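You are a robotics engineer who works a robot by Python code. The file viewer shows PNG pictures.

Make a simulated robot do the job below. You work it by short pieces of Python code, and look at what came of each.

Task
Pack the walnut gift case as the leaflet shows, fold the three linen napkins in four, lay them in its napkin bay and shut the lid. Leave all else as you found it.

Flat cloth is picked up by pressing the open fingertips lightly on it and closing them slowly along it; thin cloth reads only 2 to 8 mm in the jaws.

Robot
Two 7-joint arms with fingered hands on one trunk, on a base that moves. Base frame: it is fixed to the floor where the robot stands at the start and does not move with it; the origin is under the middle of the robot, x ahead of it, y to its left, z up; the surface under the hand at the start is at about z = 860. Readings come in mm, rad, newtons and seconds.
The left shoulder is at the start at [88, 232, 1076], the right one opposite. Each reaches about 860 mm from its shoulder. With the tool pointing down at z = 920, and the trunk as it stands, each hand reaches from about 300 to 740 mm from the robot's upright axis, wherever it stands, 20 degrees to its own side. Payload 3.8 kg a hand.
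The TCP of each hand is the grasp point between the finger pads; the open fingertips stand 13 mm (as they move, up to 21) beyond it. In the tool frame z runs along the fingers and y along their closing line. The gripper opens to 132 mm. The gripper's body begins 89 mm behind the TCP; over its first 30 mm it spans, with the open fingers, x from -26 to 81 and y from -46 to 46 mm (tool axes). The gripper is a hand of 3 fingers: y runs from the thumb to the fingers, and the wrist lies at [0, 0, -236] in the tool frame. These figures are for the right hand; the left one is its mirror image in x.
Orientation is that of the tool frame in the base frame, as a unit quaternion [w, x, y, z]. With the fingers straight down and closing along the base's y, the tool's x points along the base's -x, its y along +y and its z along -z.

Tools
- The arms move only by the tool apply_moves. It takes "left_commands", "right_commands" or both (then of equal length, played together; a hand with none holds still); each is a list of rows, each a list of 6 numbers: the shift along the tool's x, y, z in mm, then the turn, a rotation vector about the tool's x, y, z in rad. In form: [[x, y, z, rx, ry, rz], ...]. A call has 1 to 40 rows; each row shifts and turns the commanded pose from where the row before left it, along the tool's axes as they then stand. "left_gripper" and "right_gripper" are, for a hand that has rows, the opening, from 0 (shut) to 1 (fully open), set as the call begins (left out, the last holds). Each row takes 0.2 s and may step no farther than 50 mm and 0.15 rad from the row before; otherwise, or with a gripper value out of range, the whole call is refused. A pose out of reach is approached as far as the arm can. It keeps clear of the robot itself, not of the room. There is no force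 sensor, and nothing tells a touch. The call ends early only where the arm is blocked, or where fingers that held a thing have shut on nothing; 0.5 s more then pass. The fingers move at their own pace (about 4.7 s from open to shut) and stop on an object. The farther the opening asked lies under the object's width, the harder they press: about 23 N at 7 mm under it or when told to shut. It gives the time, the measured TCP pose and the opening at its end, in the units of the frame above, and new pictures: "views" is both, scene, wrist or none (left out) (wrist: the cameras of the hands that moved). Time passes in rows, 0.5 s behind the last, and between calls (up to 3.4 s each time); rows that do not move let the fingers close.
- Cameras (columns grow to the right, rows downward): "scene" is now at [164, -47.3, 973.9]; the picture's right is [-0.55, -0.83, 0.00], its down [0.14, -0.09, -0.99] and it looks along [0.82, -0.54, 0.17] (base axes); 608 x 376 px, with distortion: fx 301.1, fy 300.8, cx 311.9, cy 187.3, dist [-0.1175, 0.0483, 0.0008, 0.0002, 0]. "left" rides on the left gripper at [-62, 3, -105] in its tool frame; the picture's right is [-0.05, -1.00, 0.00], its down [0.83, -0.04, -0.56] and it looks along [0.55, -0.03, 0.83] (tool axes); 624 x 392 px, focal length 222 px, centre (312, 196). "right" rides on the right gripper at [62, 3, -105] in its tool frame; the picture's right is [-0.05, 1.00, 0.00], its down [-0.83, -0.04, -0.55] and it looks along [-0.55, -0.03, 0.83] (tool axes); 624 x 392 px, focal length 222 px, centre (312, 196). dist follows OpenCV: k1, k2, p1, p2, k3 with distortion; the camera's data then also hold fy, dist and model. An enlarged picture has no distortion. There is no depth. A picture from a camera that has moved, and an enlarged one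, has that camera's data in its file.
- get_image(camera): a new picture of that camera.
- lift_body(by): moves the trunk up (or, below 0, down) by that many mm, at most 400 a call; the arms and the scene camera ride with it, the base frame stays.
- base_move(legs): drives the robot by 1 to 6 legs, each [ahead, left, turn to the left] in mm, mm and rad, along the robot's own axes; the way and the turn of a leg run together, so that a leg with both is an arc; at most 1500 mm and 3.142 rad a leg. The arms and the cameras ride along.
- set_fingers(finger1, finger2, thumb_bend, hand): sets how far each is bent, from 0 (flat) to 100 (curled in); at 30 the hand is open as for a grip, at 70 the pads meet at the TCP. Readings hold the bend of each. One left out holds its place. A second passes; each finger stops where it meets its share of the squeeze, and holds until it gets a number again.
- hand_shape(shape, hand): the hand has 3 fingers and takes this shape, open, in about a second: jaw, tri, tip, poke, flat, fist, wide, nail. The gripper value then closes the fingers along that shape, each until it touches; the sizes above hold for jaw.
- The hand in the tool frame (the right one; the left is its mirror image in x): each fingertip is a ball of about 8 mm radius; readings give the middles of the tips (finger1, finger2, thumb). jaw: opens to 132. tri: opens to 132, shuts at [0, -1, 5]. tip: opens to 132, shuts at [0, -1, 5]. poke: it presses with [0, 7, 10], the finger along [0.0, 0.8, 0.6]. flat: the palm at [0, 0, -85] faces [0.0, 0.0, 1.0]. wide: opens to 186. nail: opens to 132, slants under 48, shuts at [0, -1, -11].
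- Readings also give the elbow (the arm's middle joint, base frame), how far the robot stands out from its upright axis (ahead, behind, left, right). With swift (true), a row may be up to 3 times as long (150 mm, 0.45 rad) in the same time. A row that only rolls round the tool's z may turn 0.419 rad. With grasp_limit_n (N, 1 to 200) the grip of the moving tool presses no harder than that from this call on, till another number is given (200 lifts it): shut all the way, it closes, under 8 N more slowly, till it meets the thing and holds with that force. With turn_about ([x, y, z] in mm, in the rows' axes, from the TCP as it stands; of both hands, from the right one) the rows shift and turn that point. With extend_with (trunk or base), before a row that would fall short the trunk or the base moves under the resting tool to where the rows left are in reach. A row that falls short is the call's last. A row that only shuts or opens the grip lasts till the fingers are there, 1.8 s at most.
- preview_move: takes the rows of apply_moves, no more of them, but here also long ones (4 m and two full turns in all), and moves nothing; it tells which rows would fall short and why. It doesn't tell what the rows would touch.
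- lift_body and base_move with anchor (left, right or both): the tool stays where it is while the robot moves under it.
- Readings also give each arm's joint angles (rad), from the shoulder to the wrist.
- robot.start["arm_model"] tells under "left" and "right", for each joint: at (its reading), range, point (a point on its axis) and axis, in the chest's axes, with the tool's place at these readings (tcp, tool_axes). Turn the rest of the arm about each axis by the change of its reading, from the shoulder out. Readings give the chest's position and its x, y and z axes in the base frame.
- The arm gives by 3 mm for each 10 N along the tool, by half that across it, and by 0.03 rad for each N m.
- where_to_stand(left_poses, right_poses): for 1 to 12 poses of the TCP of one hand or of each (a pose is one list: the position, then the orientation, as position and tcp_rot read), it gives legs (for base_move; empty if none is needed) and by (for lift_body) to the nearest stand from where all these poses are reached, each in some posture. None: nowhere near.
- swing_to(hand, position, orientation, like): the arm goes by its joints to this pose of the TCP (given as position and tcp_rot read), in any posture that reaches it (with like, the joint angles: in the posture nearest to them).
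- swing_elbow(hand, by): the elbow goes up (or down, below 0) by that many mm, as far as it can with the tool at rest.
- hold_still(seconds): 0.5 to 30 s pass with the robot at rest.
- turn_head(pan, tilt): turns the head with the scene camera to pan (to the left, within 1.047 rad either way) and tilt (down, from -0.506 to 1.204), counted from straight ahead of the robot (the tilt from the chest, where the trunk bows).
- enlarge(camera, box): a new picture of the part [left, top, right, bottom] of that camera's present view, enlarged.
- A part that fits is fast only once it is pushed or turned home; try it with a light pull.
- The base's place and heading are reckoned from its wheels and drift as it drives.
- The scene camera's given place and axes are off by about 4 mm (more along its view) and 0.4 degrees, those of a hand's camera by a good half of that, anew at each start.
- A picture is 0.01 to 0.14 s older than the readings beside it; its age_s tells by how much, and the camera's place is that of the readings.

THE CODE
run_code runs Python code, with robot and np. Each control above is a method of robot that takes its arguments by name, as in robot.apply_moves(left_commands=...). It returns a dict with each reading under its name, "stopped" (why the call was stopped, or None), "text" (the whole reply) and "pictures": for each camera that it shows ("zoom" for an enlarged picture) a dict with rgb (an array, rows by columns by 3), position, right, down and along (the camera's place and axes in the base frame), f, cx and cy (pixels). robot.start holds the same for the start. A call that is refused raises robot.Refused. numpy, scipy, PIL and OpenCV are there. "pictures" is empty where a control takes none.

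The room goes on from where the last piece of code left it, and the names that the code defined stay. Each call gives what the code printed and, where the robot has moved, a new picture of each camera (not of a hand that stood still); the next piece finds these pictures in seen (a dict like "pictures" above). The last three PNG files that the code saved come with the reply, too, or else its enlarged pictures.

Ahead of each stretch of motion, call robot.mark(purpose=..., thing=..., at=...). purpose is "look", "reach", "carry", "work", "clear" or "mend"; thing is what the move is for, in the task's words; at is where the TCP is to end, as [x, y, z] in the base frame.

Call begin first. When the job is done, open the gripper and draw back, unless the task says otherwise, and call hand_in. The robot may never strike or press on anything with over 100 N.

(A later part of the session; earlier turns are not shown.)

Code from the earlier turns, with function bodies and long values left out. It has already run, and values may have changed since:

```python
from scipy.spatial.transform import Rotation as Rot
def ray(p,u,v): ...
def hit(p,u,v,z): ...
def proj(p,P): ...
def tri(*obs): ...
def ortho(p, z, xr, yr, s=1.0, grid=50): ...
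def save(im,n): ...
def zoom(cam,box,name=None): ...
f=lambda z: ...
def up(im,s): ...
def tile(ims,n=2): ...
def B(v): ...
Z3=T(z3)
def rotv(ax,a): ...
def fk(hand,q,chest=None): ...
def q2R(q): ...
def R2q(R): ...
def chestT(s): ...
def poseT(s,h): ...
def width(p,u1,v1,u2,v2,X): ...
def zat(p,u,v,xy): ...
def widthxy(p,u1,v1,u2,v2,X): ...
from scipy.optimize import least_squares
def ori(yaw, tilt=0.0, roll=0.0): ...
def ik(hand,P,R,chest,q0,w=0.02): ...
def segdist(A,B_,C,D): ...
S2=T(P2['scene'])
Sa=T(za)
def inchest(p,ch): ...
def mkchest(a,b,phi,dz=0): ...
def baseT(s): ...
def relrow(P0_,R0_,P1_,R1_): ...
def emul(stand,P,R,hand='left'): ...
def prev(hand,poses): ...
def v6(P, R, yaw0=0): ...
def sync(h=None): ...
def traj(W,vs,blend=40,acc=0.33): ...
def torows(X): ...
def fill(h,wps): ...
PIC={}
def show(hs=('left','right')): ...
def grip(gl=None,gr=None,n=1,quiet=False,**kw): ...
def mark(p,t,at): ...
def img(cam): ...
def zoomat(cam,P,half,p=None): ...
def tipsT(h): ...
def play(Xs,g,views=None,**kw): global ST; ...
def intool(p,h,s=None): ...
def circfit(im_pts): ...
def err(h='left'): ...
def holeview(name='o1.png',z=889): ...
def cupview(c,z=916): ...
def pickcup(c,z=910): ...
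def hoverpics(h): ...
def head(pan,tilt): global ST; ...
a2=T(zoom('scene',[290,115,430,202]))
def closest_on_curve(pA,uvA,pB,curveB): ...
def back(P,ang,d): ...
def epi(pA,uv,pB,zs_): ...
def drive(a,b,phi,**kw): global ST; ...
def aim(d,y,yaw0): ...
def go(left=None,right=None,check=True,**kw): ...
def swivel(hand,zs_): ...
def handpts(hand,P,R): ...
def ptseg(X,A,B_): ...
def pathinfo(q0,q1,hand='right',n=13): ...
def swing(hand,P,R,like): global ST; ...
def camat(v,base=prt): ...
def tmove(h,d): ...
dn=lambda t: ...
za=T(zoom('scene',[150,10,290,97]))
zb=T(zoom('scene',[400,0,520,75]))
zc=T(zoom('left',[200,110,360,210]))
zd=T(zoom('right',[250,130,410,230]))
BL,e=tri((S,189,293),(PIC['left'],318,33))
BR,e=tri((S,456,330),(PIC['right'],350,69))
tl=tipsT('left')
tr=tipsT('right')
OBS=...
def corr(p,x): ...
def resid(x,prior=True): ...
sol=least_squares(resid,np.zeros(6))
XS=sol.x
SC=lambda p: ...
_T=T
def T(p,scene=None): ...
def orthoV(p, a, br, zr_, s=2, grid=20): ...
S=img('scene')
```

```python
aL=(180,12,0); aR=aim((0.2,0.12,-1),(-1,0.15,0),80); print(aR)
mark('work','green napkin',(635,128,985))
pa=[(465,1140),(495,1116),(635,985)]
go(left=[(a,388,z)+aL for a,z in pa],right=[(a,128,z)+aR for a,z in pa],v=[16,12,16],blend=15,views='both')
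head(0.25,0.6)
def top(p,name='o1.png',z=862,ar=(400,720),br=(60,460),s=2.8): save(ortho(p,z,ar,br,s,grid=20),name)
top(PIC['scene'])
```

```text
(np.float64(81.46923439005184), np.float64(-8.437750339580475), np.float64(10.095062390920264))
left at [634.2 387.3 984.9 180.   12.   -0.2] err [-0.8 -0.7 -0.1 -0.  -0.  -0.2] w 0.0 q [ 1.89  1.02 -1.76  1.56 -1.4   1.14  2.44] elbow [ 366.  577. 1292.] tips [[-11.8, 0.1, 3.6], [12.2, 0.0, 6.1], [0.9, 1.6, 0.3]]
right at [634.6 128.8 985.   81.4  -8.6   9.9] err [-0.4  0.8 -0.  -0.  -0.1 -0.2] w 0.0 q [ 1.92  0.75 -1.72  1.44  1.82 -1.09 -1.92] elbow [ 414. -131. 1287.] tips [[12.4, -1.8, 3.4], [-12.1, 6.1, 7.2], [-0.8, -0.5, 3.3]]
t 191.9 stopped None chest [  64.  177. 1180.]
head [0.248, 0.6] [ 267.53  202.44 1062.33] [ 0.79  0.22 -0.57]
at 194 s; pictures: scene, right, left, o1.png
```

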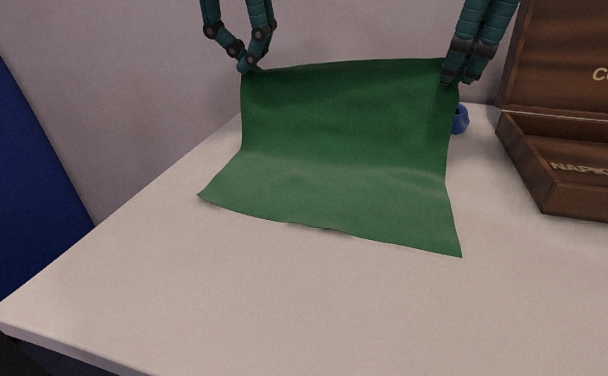

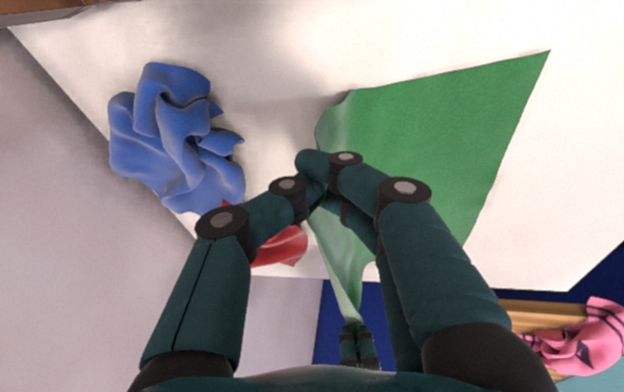

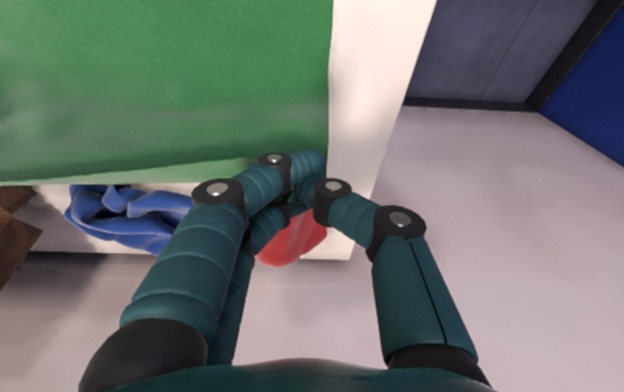

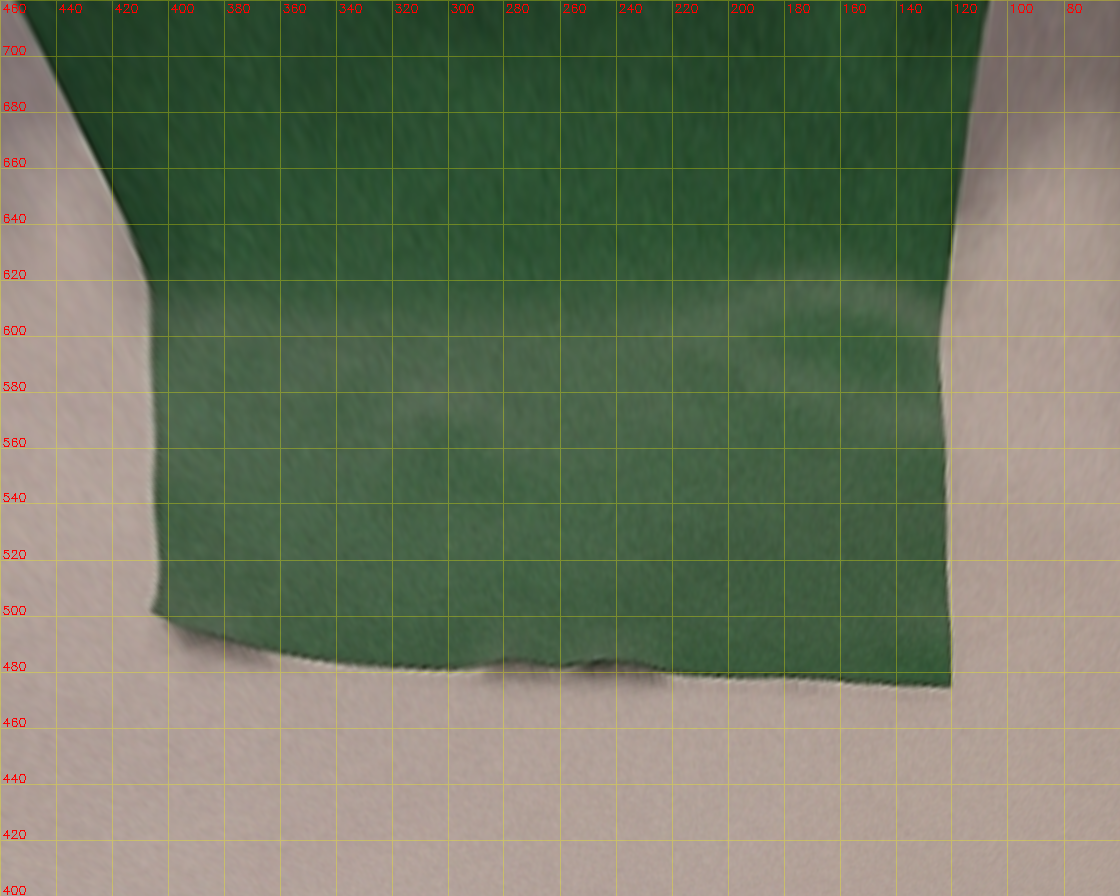

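```python
print(hit(PIC['right'],549,50,862))
mark('work','green napkin',(499,130,882))
pr_=[(590,972),(545,945),(512,905),(500,882)]; pl_=[(596,972),(556,945),(527,905),(516,882)]
go(left=[(a,388,z)+aL for a,z in pl_],right=[(a,130,z)+aR for a,z in pr_],v=[16,16,14,8],blend=20,views='both')
top(PIC['scene'])
```

```text
[474.55 118.41 862.  ]
left at [515.5 387.3 884.1 180.1  12.1  -0.2] err [-0.5 -0.7  2.1  0.1  0.1 -0.2] w 0.0 q [ 1.78  1.13 -1.89  2.05 -1.78  0.96  2.9 ] elbow [ 346.  616. 1268.] tips [[-11.1, -0.7, 4.0], [12.2, 0.0, 6.1], [0.9, 1.6, 0.3]]
right at [498.7 130.7 881.6  81.5  -8.6  10. ] err [-1.3  0.7 -0.4  0.1 -0.2 -0.1] w 0.0 q [ 1.87  0.78 -1.87  1.99  1.38 -0.89 -1.31] elbow [ 413. -148. 1269.] tips [[12.4, -1.8, 3.4], [-12.1, 6.1, 7.2], [-0.8, -0.5, 3.3]]
t 197.7 stopped None chest [  63.  177. 1180.]
at 198 s; pictures: scene, right, left, o1.png
```

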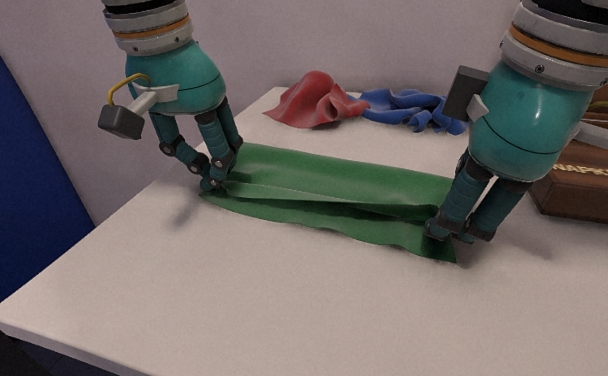

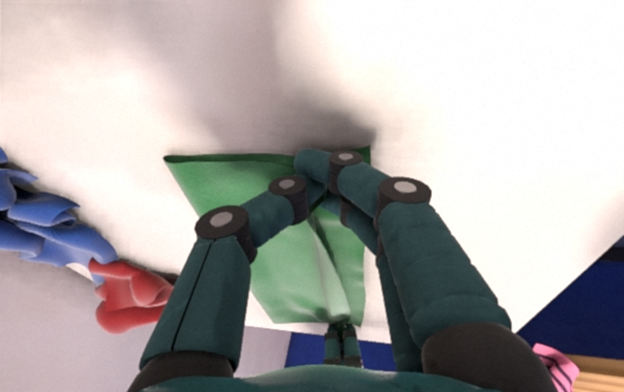

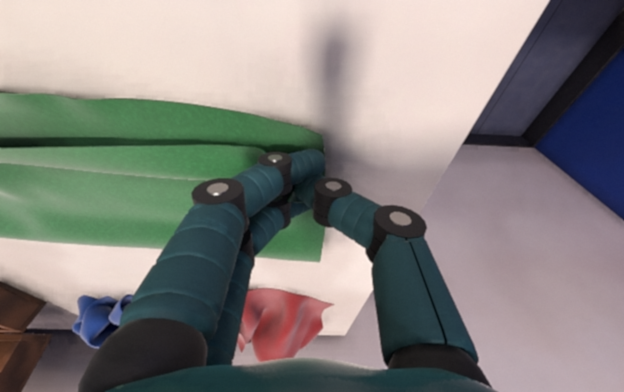

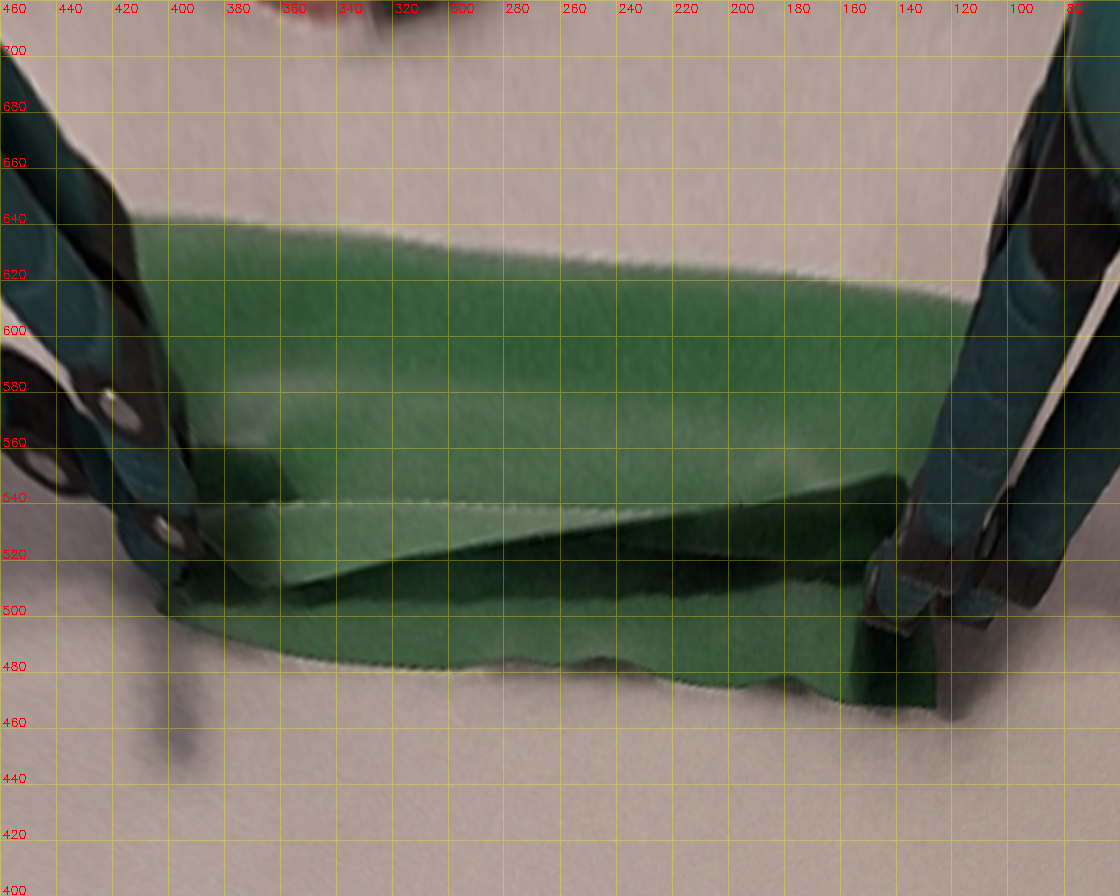

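```python
mark('clear','green napkin',(490,125,980))
go(left=[(513,388,888)],right=[(496,130,887)],v=1.5,gl=36,gr=36,quiet=True,check=False)
go(left=[(505,392,930),(500,400,1000,170,5,0)],right=[(490,126,930),(490,110,1000,85,0,0)],v=[18,30],blend=15,gl=70,gr=70,views='both')
top(PIC['scene'])
zs=T(zoom('scene',[180,120,480,306])); save(up(zs['rgb'],2),'z.png')
```

```text
left at [498.7 399.9 999.6 169.8   4.9  -0.1] err [-1.3 -0.1 -0.4 -0.2 -0.1 -0.1] w 69.6 q [ 2.    1.28 -1.81  2.03 -1.34  1.19  2.44] elbow [ 307.  633. 1322.] tips [[-11.8, 43.5, 5.4], [12.3, 43.0, 4.8], [0.9, -44.4, 3.9]]
right at [489.6 110.1 998.7  85.3  -0.4  -0.4] err [-0.4  0.1 -1.3  0.3 -0.4 -0.4] w 69.9 q [ 2.04  0.87 -1.74  1.87  1.93 -1.22 -1.76] elbow [ 390. -158. 1327.] tips [[12.3, 42.6, 5.0], [-11.9, 41.9, 5.2], [0.3, -44.3, 4.1]]
t 202.6 stopped None chest [  64.  178. 1180.]
at 203 s; pictures: scene, right, left, o1.png, z.png
```

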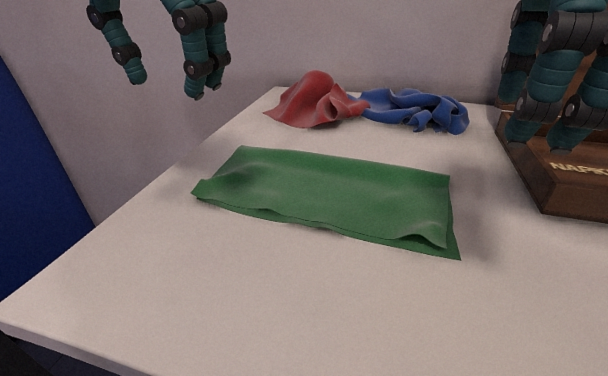

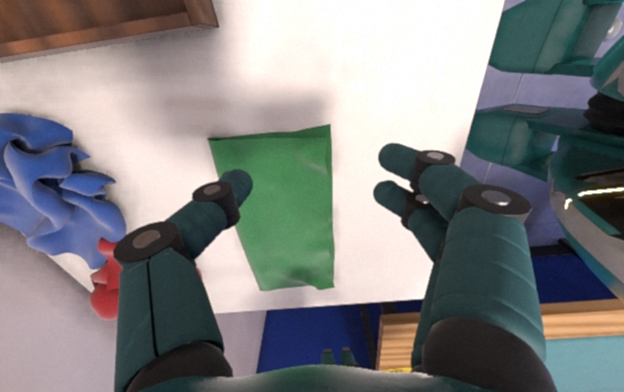

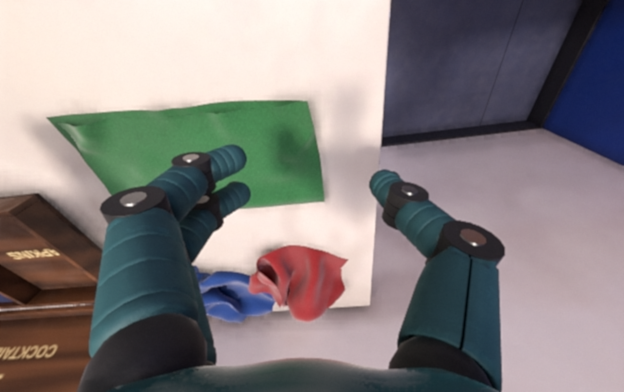

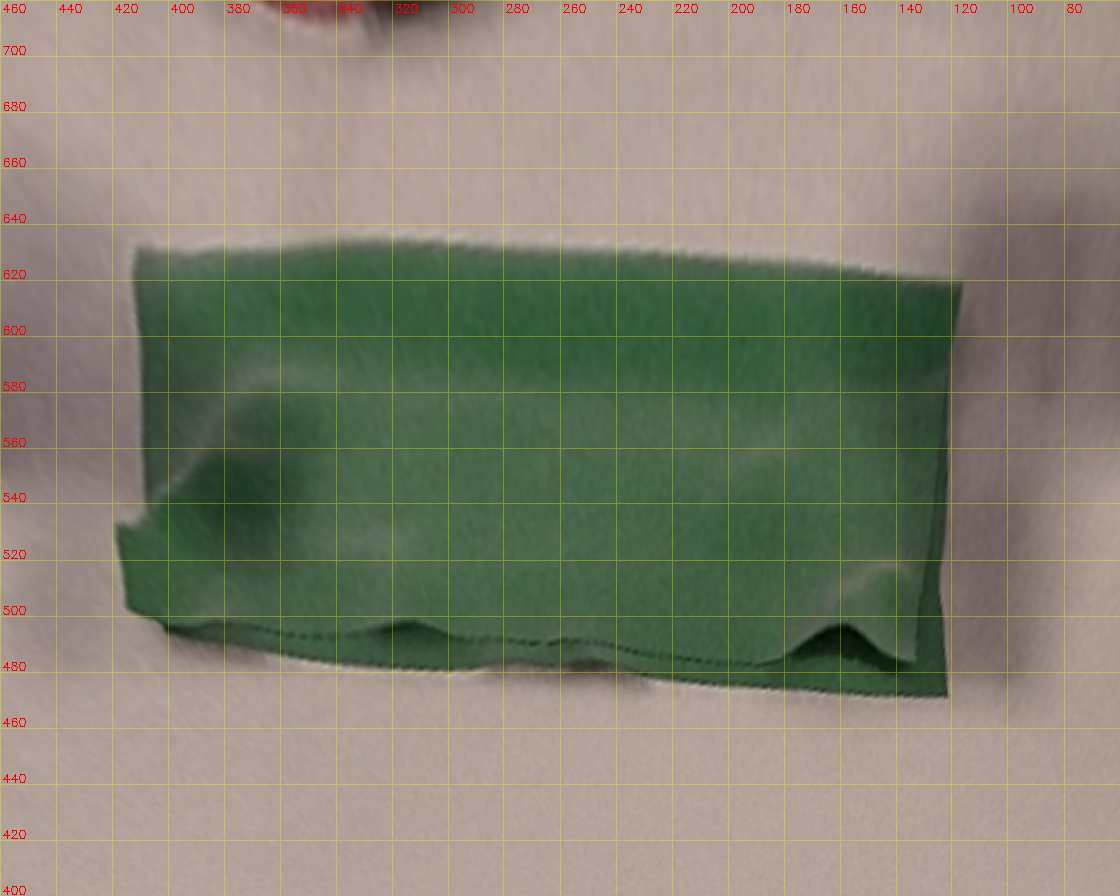

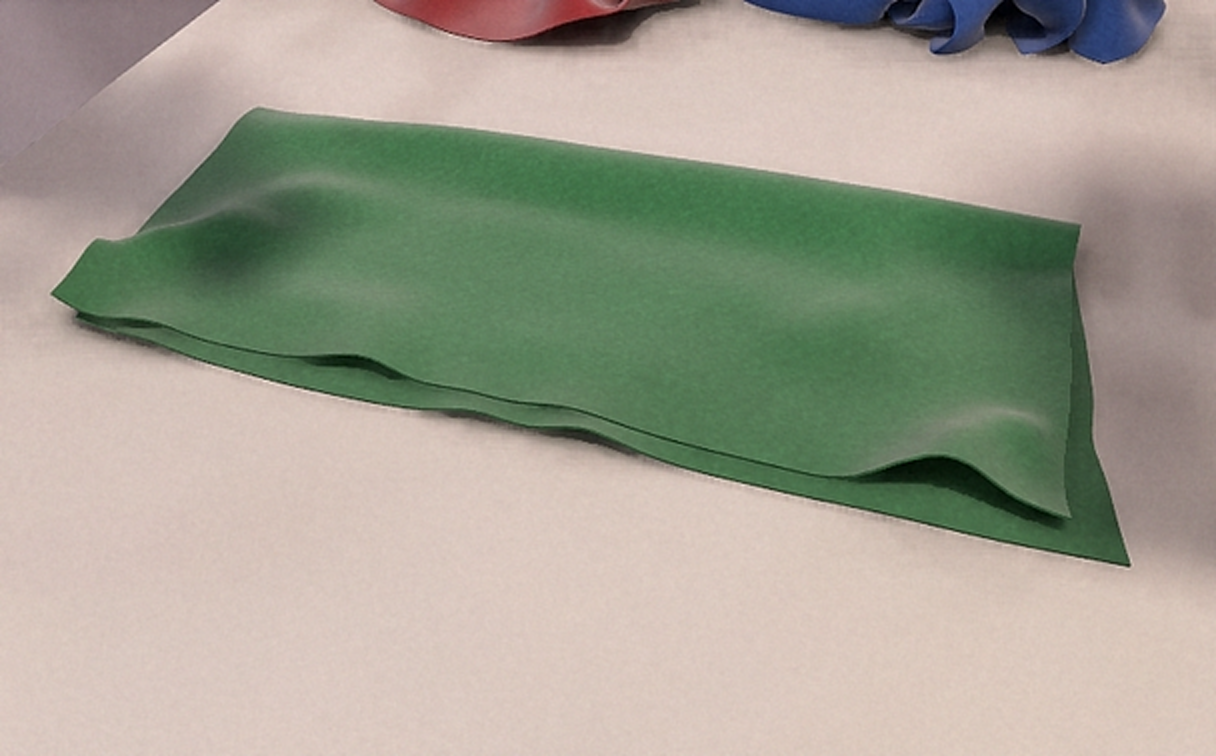

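```python
mark('reach','green napkin',(541,132,877))
go(left=[(535,200,990,176,0,0),(541,132,950,177,0,0),(541,132,915)],right=[(490,-20,1030,85,0,0),(490,-60,1040),(490,-60,1040)],v=[35,30,20],blend=30,gl=30,views='both')
zl=zoomat('left',(541,130,865),150); save(ortho(zl,864,(455,635),(70,230),6,grid=10),'o1.png')
zr=zoomat('right',(541,130,870),60); save(up(zr['rgb'],2),'z.png')
```

```text
left at [540.  131.5 915.1 176.9  -0.1  -0.1] err [-1.  -0.5  0.1 -0.1 -0.1 -0.1] w 30.3 q [ 1.92  0.39 -1.74  1.35 -1.24  1.18  2.75] elbow [ 422.  386. 1255.] tips [[-11.7, 23.3, 4.8], [12.4, 23.5, 4.9], [0.7, -24.2, 4.5]]
right at [ 490.1  -60.1 1038.6   85.4   -0.2    0.1] err [ 0.1 -0.1 -1.4  0.4 -0.2  0.1] w 69.9 q [ 2.05  1.36 -1.77  1.99  1.93 -1.34 -2.1 ] elbow [ 300. -284. 1330.] tips [[12.3, 42.6, 5.0], [-11.9, 41.9, 5.2], [0.3, -44.3, 4.1]]
t 205.4 stopped None chest [  65.  178. 1179.]
at 205 s; pictures: scene, right, left, o1.png, z.png
```

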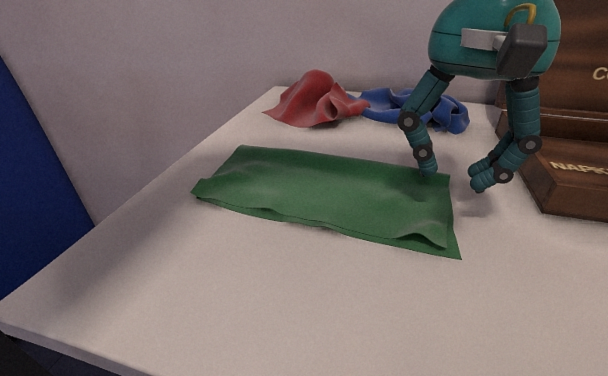

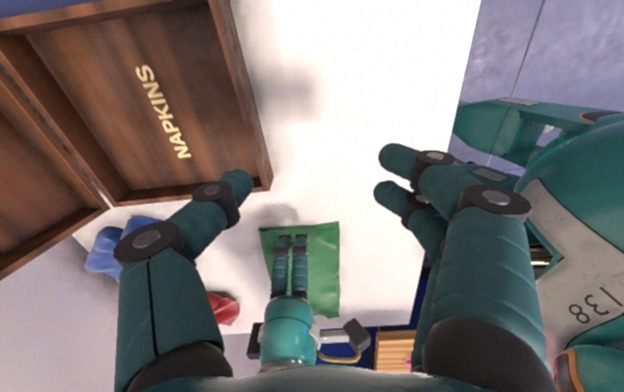

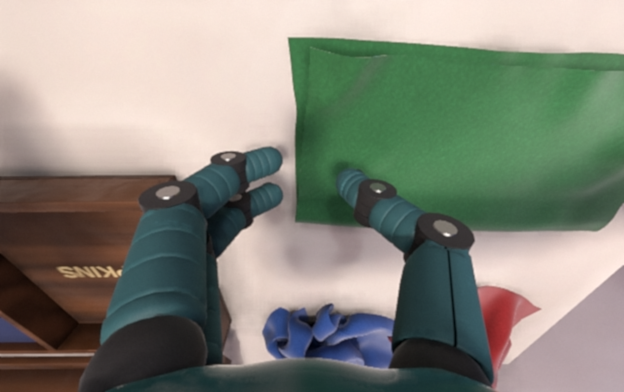

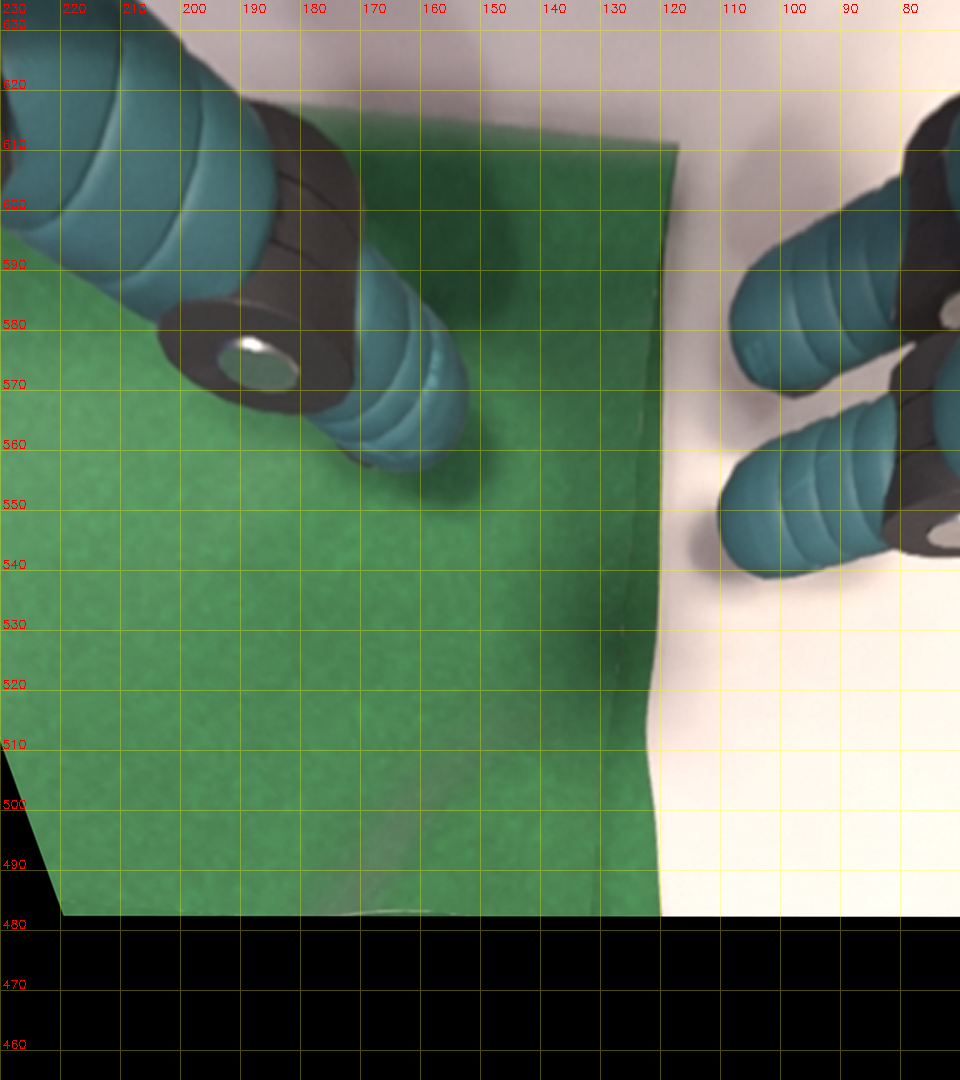

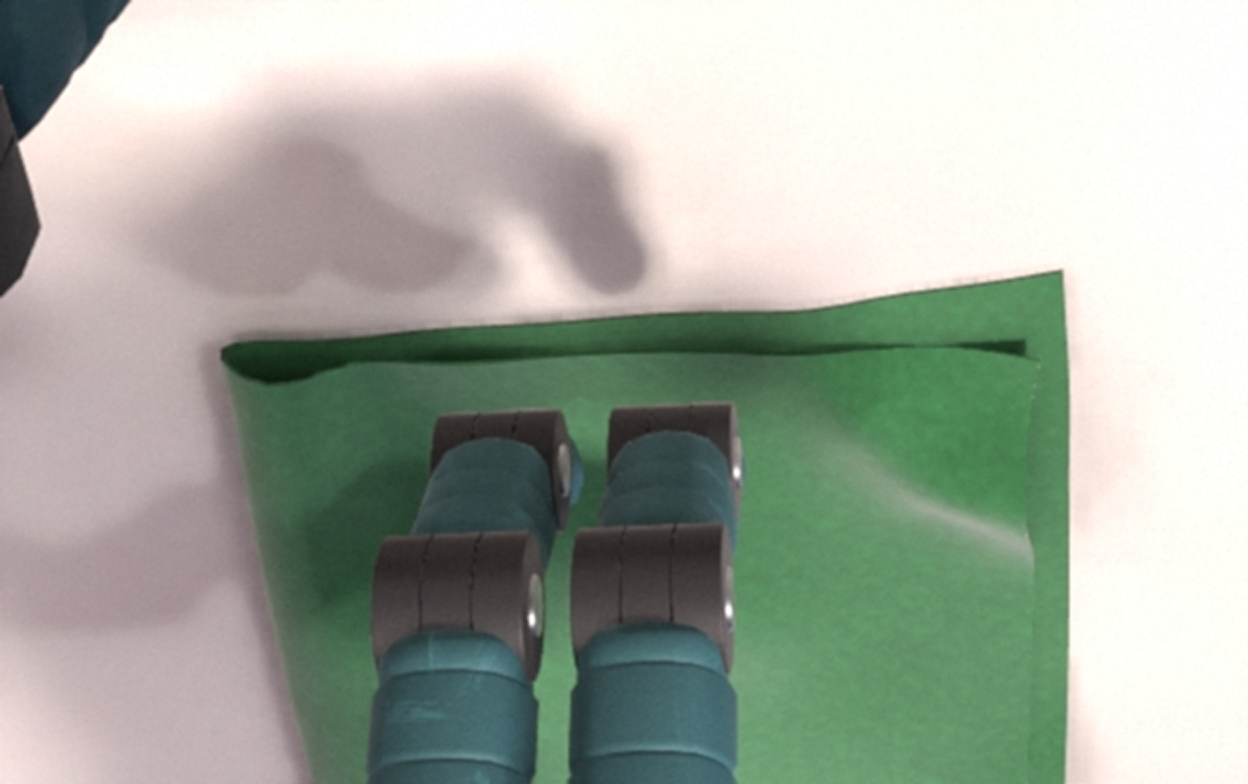

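```python
go(left=[(539,131,890),(539,131,875)],v=[12,5],blend=5,views='both')
zs=zoomat('scene',(539,131,875),50); zr=zoomat('right',(539,131,875),50); zl=zoomat('left',(539,131,870),90)
save(tile([zs['rgb'],zr['rgb'],zl['rgb']]),'z.png')
```

```text
left at [538.5 131.  877.6 176.9   0.   -0.1] err [-0.5 -0.   2.6 -0.1  0.  -0.1] w 30.7 q [ 1.87  0.35 -1.78  1.33 -1.28  1.13  2.76] elbow [ 424.  381. 1233.] tips [[-11.7, 23.3, 4.8], [12.4, 23.5, 4.9], [0.7, -24.2, 4.5]]
t 206.9 stopped None chest [  64.  178. 1179.]
at 207 s; pictures: scene, left, z.png
```

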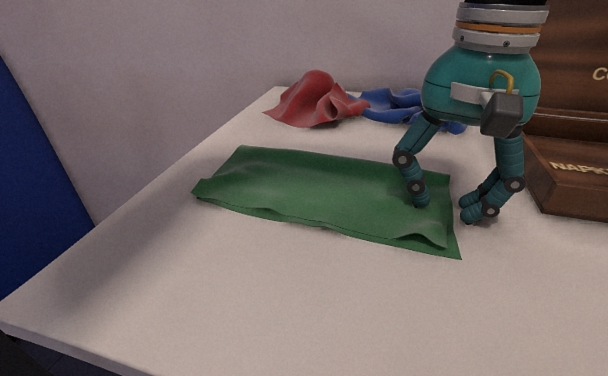

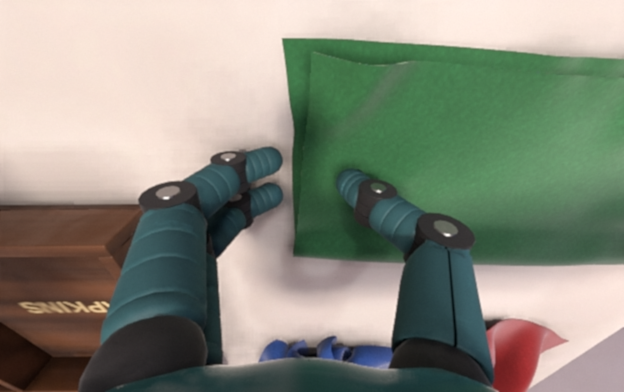

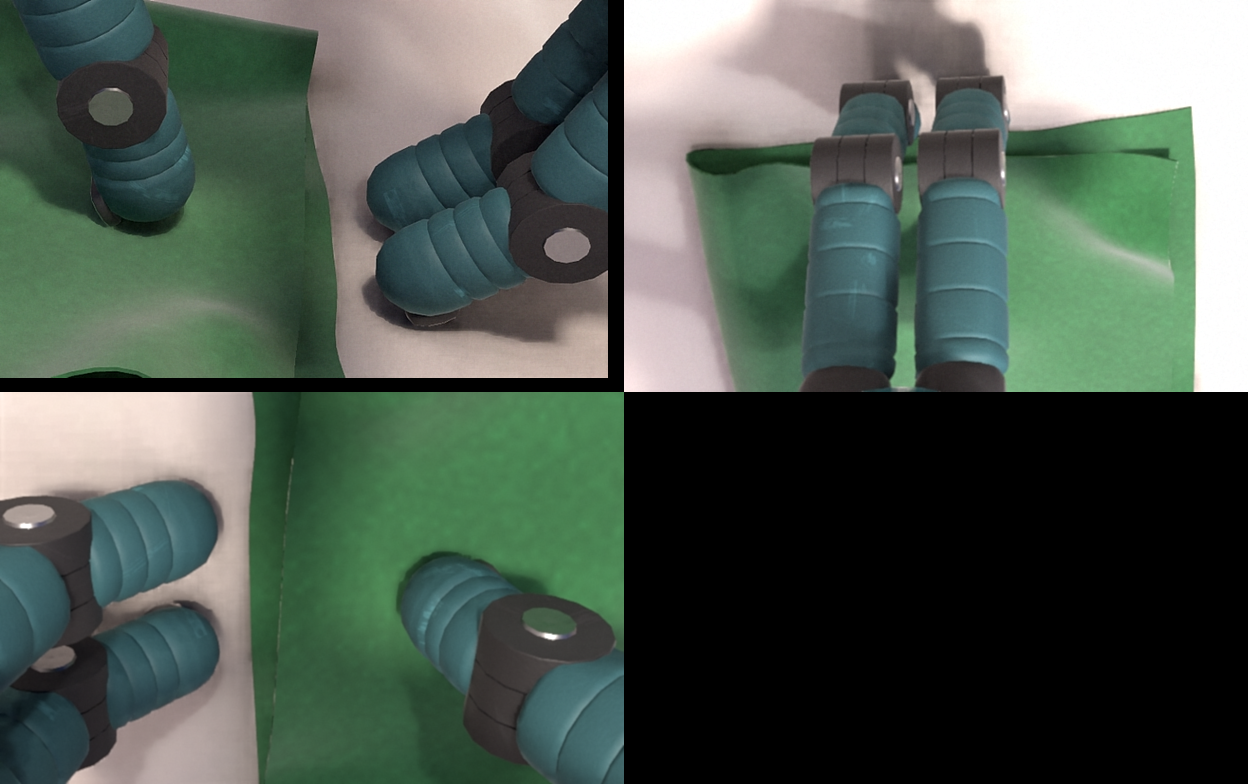

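```python
def lin(h,target,n):
    x=fill(h,[target]); return x[0]+(x[1]-x[0])*np.linspace(0,1,n+1)[:,None]
def triple(P,h='left',name='z.png'):
    zs=zoomat('scene',P,70); zr=zoomat('right',P,60 if h=='left' else 110); zl=zoomat('left',P,110 if h=='left' else 60)
    return [zs['rgb'],zr['rgb'],zl['rgb']]
mark('work','green napkin',(539,148,876))
X=lin('left',(539.7,147,875.5),7); X=np.r_[X,X[-1:],X[-1:],X[-1:]]
play({'left':X},{'left':0}); show(['left'])
i1=triple((539,147,875))
go(left=[(540,152,910)],v=8,views='both')
i2=triple((540,152,895))
save(tile([i1[0],i1[2],i2[0],i2[2],i1[1],i2[1]]),'z.png')
```

```text
left at [538.6 145.7 878.2 176.8   0.1  -0.2] err [-1.1 -1.3  2.7 -0.2  0.1 -0.2] w 0.0 q [ 1.87  0.4  -1.79  1.38 -1.29  1.12  2.76] elbow [ 425.  395. 1236.] tips [[-11.7, 3.9, 5.0], [12.0, 2.6, 5.7], [0.3, -5.1, 3.3]]
t 209.2 stopped None chest [  64.  178. 1179.]
left at [539.1 151.4 911.5 176.9   0.   -0.1] err [-0.9 -0.6  1.5 -0.1  0.  -0.1] w 0.0 q [ 1.92  0.45 -1.76  1.41 -1.25  1.16  2.75] elbow [ 422.  405. 1257.] tips [[-11.9, 3.3, 4.8], [12.6, -6.7, 1.6], [-0.1, 1.1, 0.6]]
t 210.7 stopped None chest [  65.  178. 1179.]
at 211 s; pictures: scene, left, z.png
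```

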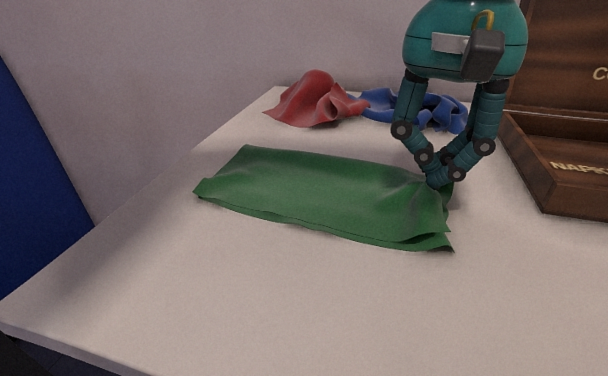

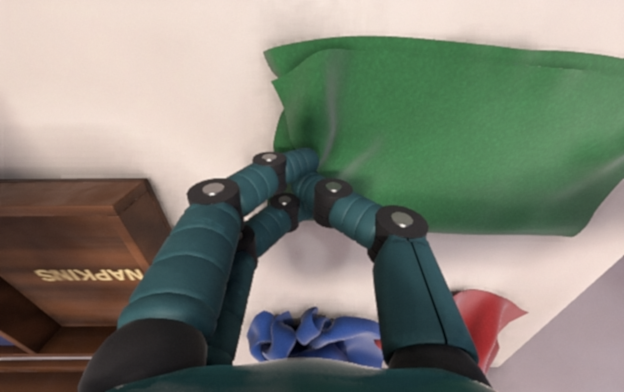

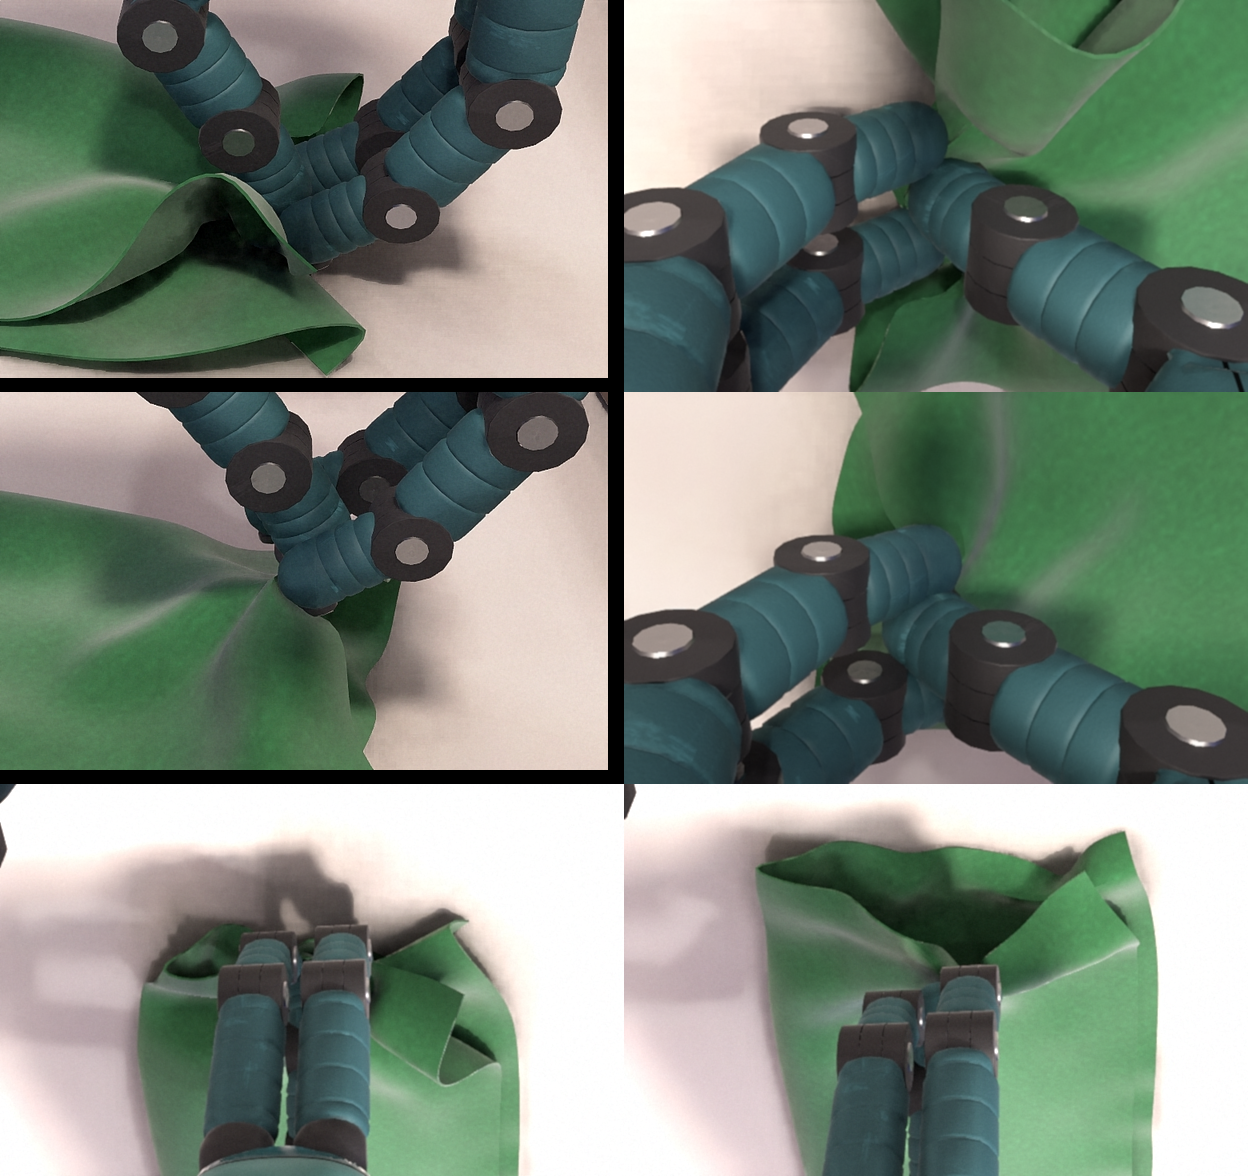

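```python
mark('mend','green napkin',(539,143,877))
go(left=[(539,140,886)],v=8,quiet=True)
go(left=[(539,141,890),(539,146,897)],v=1.2,gl=68,views='both',check=False)
i2=triple((540,146,875))
zl=zoomat('left',(541,146,865),170); save(ortho(zl,864,(455,635),(70,230),5,grid=10),'o1.png')
save(tile([i2[0],i2[1]]),'z.png')
```

```text
left at [537.7 145.6 897.3 176.9   0.   -0.1] err [-1.3 -0.4  0.3 -0.1  0.  -0.1] w 68.1 q [ 1.9   0.42 -1.77  1.39 -1.27  1.15  2.76] elbow [ 424.  398. 1248.] tips [[-13.0, 41.9, 4.9], [12.7, 41.7, 5.3], [0.6, -43.0, 4.6]]
t 215.2 stopped None chest [  65.  178. 1179.]
at 215 s; pictures: scene, left, o1.png, z.png
```

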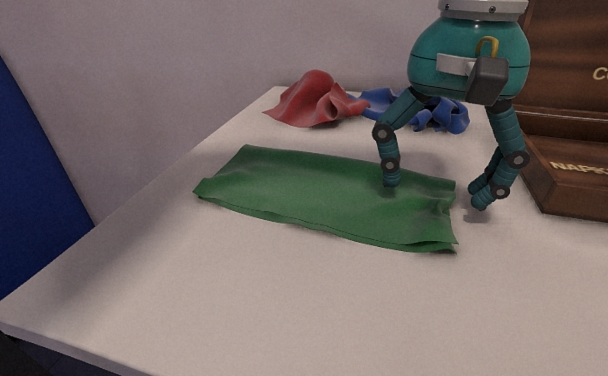

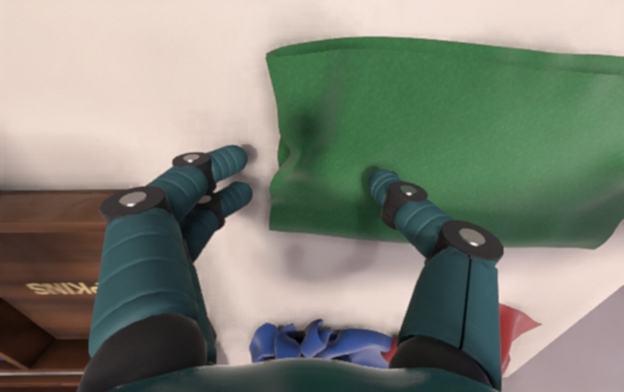

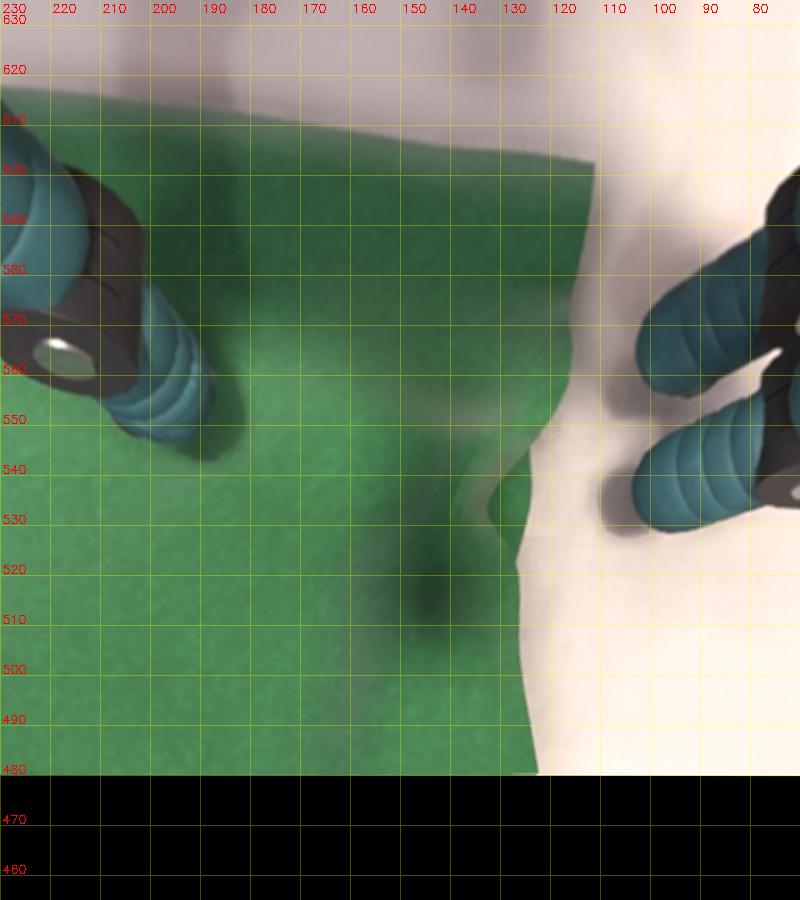

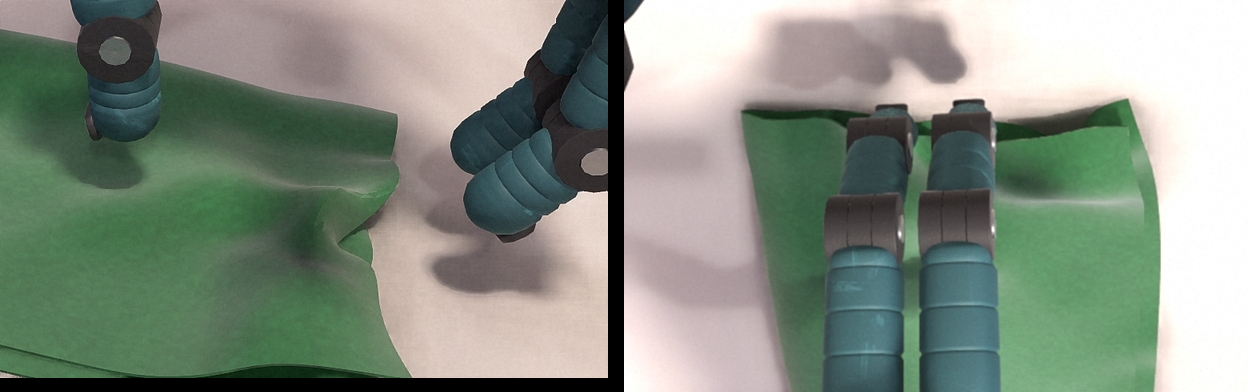

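```python
mark('reach','green napkin',(547,262,877))
go(left=[(535,170,960),(500,440,1010,160,0,0),(490,470,1020,150,0,0),(490,470,1020)],right=[(490,-50,1040,70,0,0),(520,120,1000,20,0,0),(547,262,960,-2.5,0,0),(547,262,910)],v=[30,40,35,20],blend=35,gr=72,views='both')
zr=PIC['right']; top(zr,z=864,ar=(440,660),br=(90,440),s=3.2)
```

```text
left at [ 489.5  469.9 1020.7  150.2   -0.1    0.1] err [-0.5 -0.1  0.7  0.2 -0.1  0.1] w 68.1 q [ 1.97  1.43 -1.76  1.96 -1.26  1.35  1.88] elbow [ 271.  665. 1315.] tips [[-13.0, 41.9, 4.9], [12.7, 41.7, 5.3], [0.6, -43.0, 4.6]]
right at [546.3 263.5 909.2  -2.3  -0.   -0.5] err [-0.7  1.5 -0.8  0.2 -0.  -0.5] w 71.4 q [ 2.    0.27 -1.88  1.21  2.08 -1.1  -0.36] elbow [ 418.   20. 1265.] tips [[11.8, 44.1, 4.5], [-11.9, 44.7, 5.6], [0.1, -44.7, 3.3]]
t 219.3 stopped None chest [  64.  177. 1180.]
at 219 s; pictures: scene, right, left, o1.png
```

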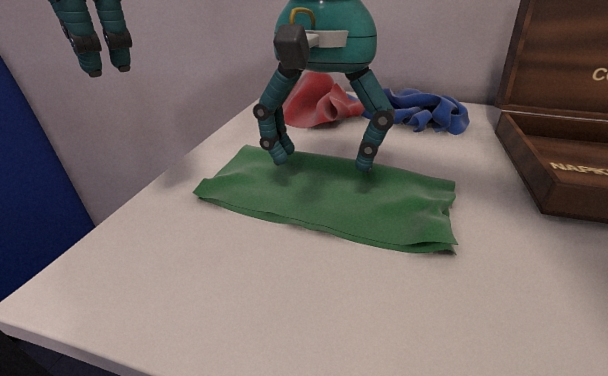

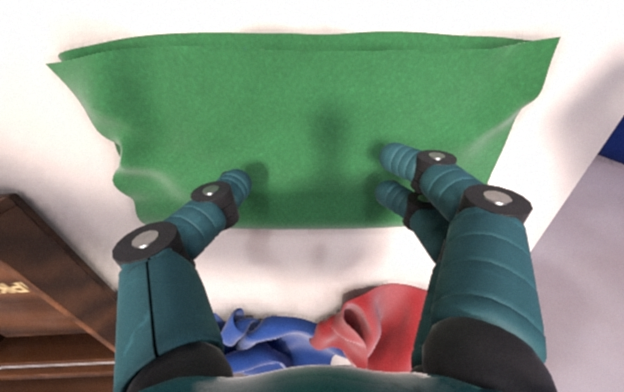

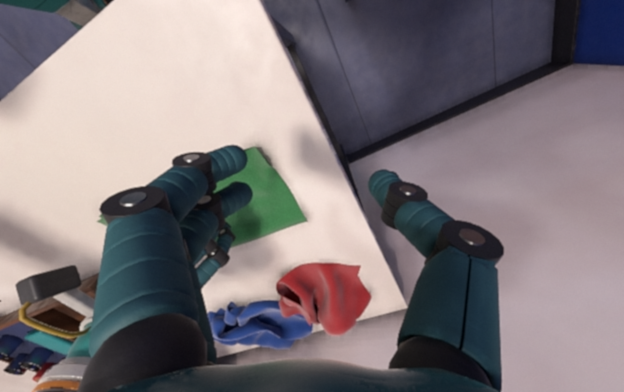

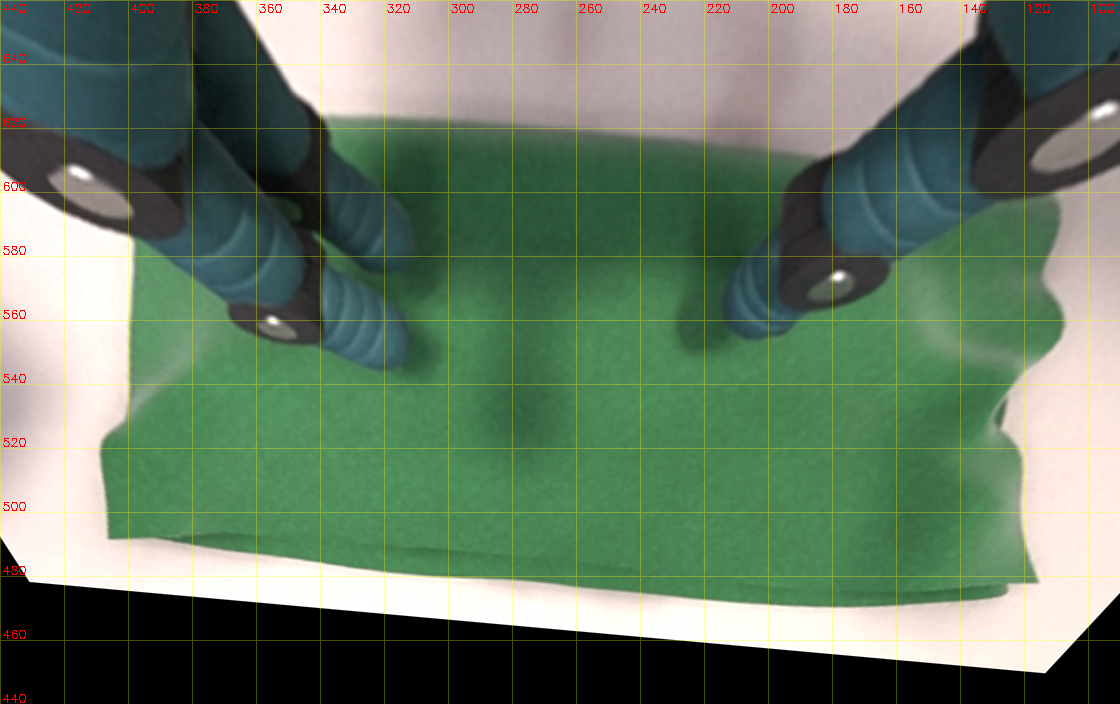

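```python
go(right=[(545,260,888,-4,0,0),(545,260,874.5)],v=[12,5],blend=5)
mark('work','green napkin',(545,260,876))
grip(gr=42,n=1,views='both')
zs=zoomat('scene',(520,261,870),150); save(up(zs['rgb'],2),'z.png')
```

```text
right at [544.2 261.5 876.2  -3.8  -0.   -0.4] err [-0.8  1.5  1.7  0.2 -0.  -0.4] w 71.4 q [ 1.94  0.25 -1.91  1.21  2.04 -1.06 -0.31] elbow [ 421.   22. 1245.] tips [[11.4, 43.0, 5.2], [-11.9, 44.7, 5.6], [0.1, -44.7, 3.3]]
t 220.5 stopped None chest [  64.  177. 1180.]
right at [544.2 261.3 874.6  -3.8   0.1  -0.2] err [-0.8  1.3  0.1  0.2  0.1 -0.2] w 25.2 q [ 1.94  0.25 -1.91  1.2   2.04 -1.06 -0.31] elbow [ 421.   22. 1244.] tips [[11.7, 13.6, 2.2], [-11.8, 14.8, 2.4], [0.5, -11.3, -1.1]]
t 221.7 stopped None chest [  64.  177. 1180.]
at 222 s; pictures: scene, right, z.png
```

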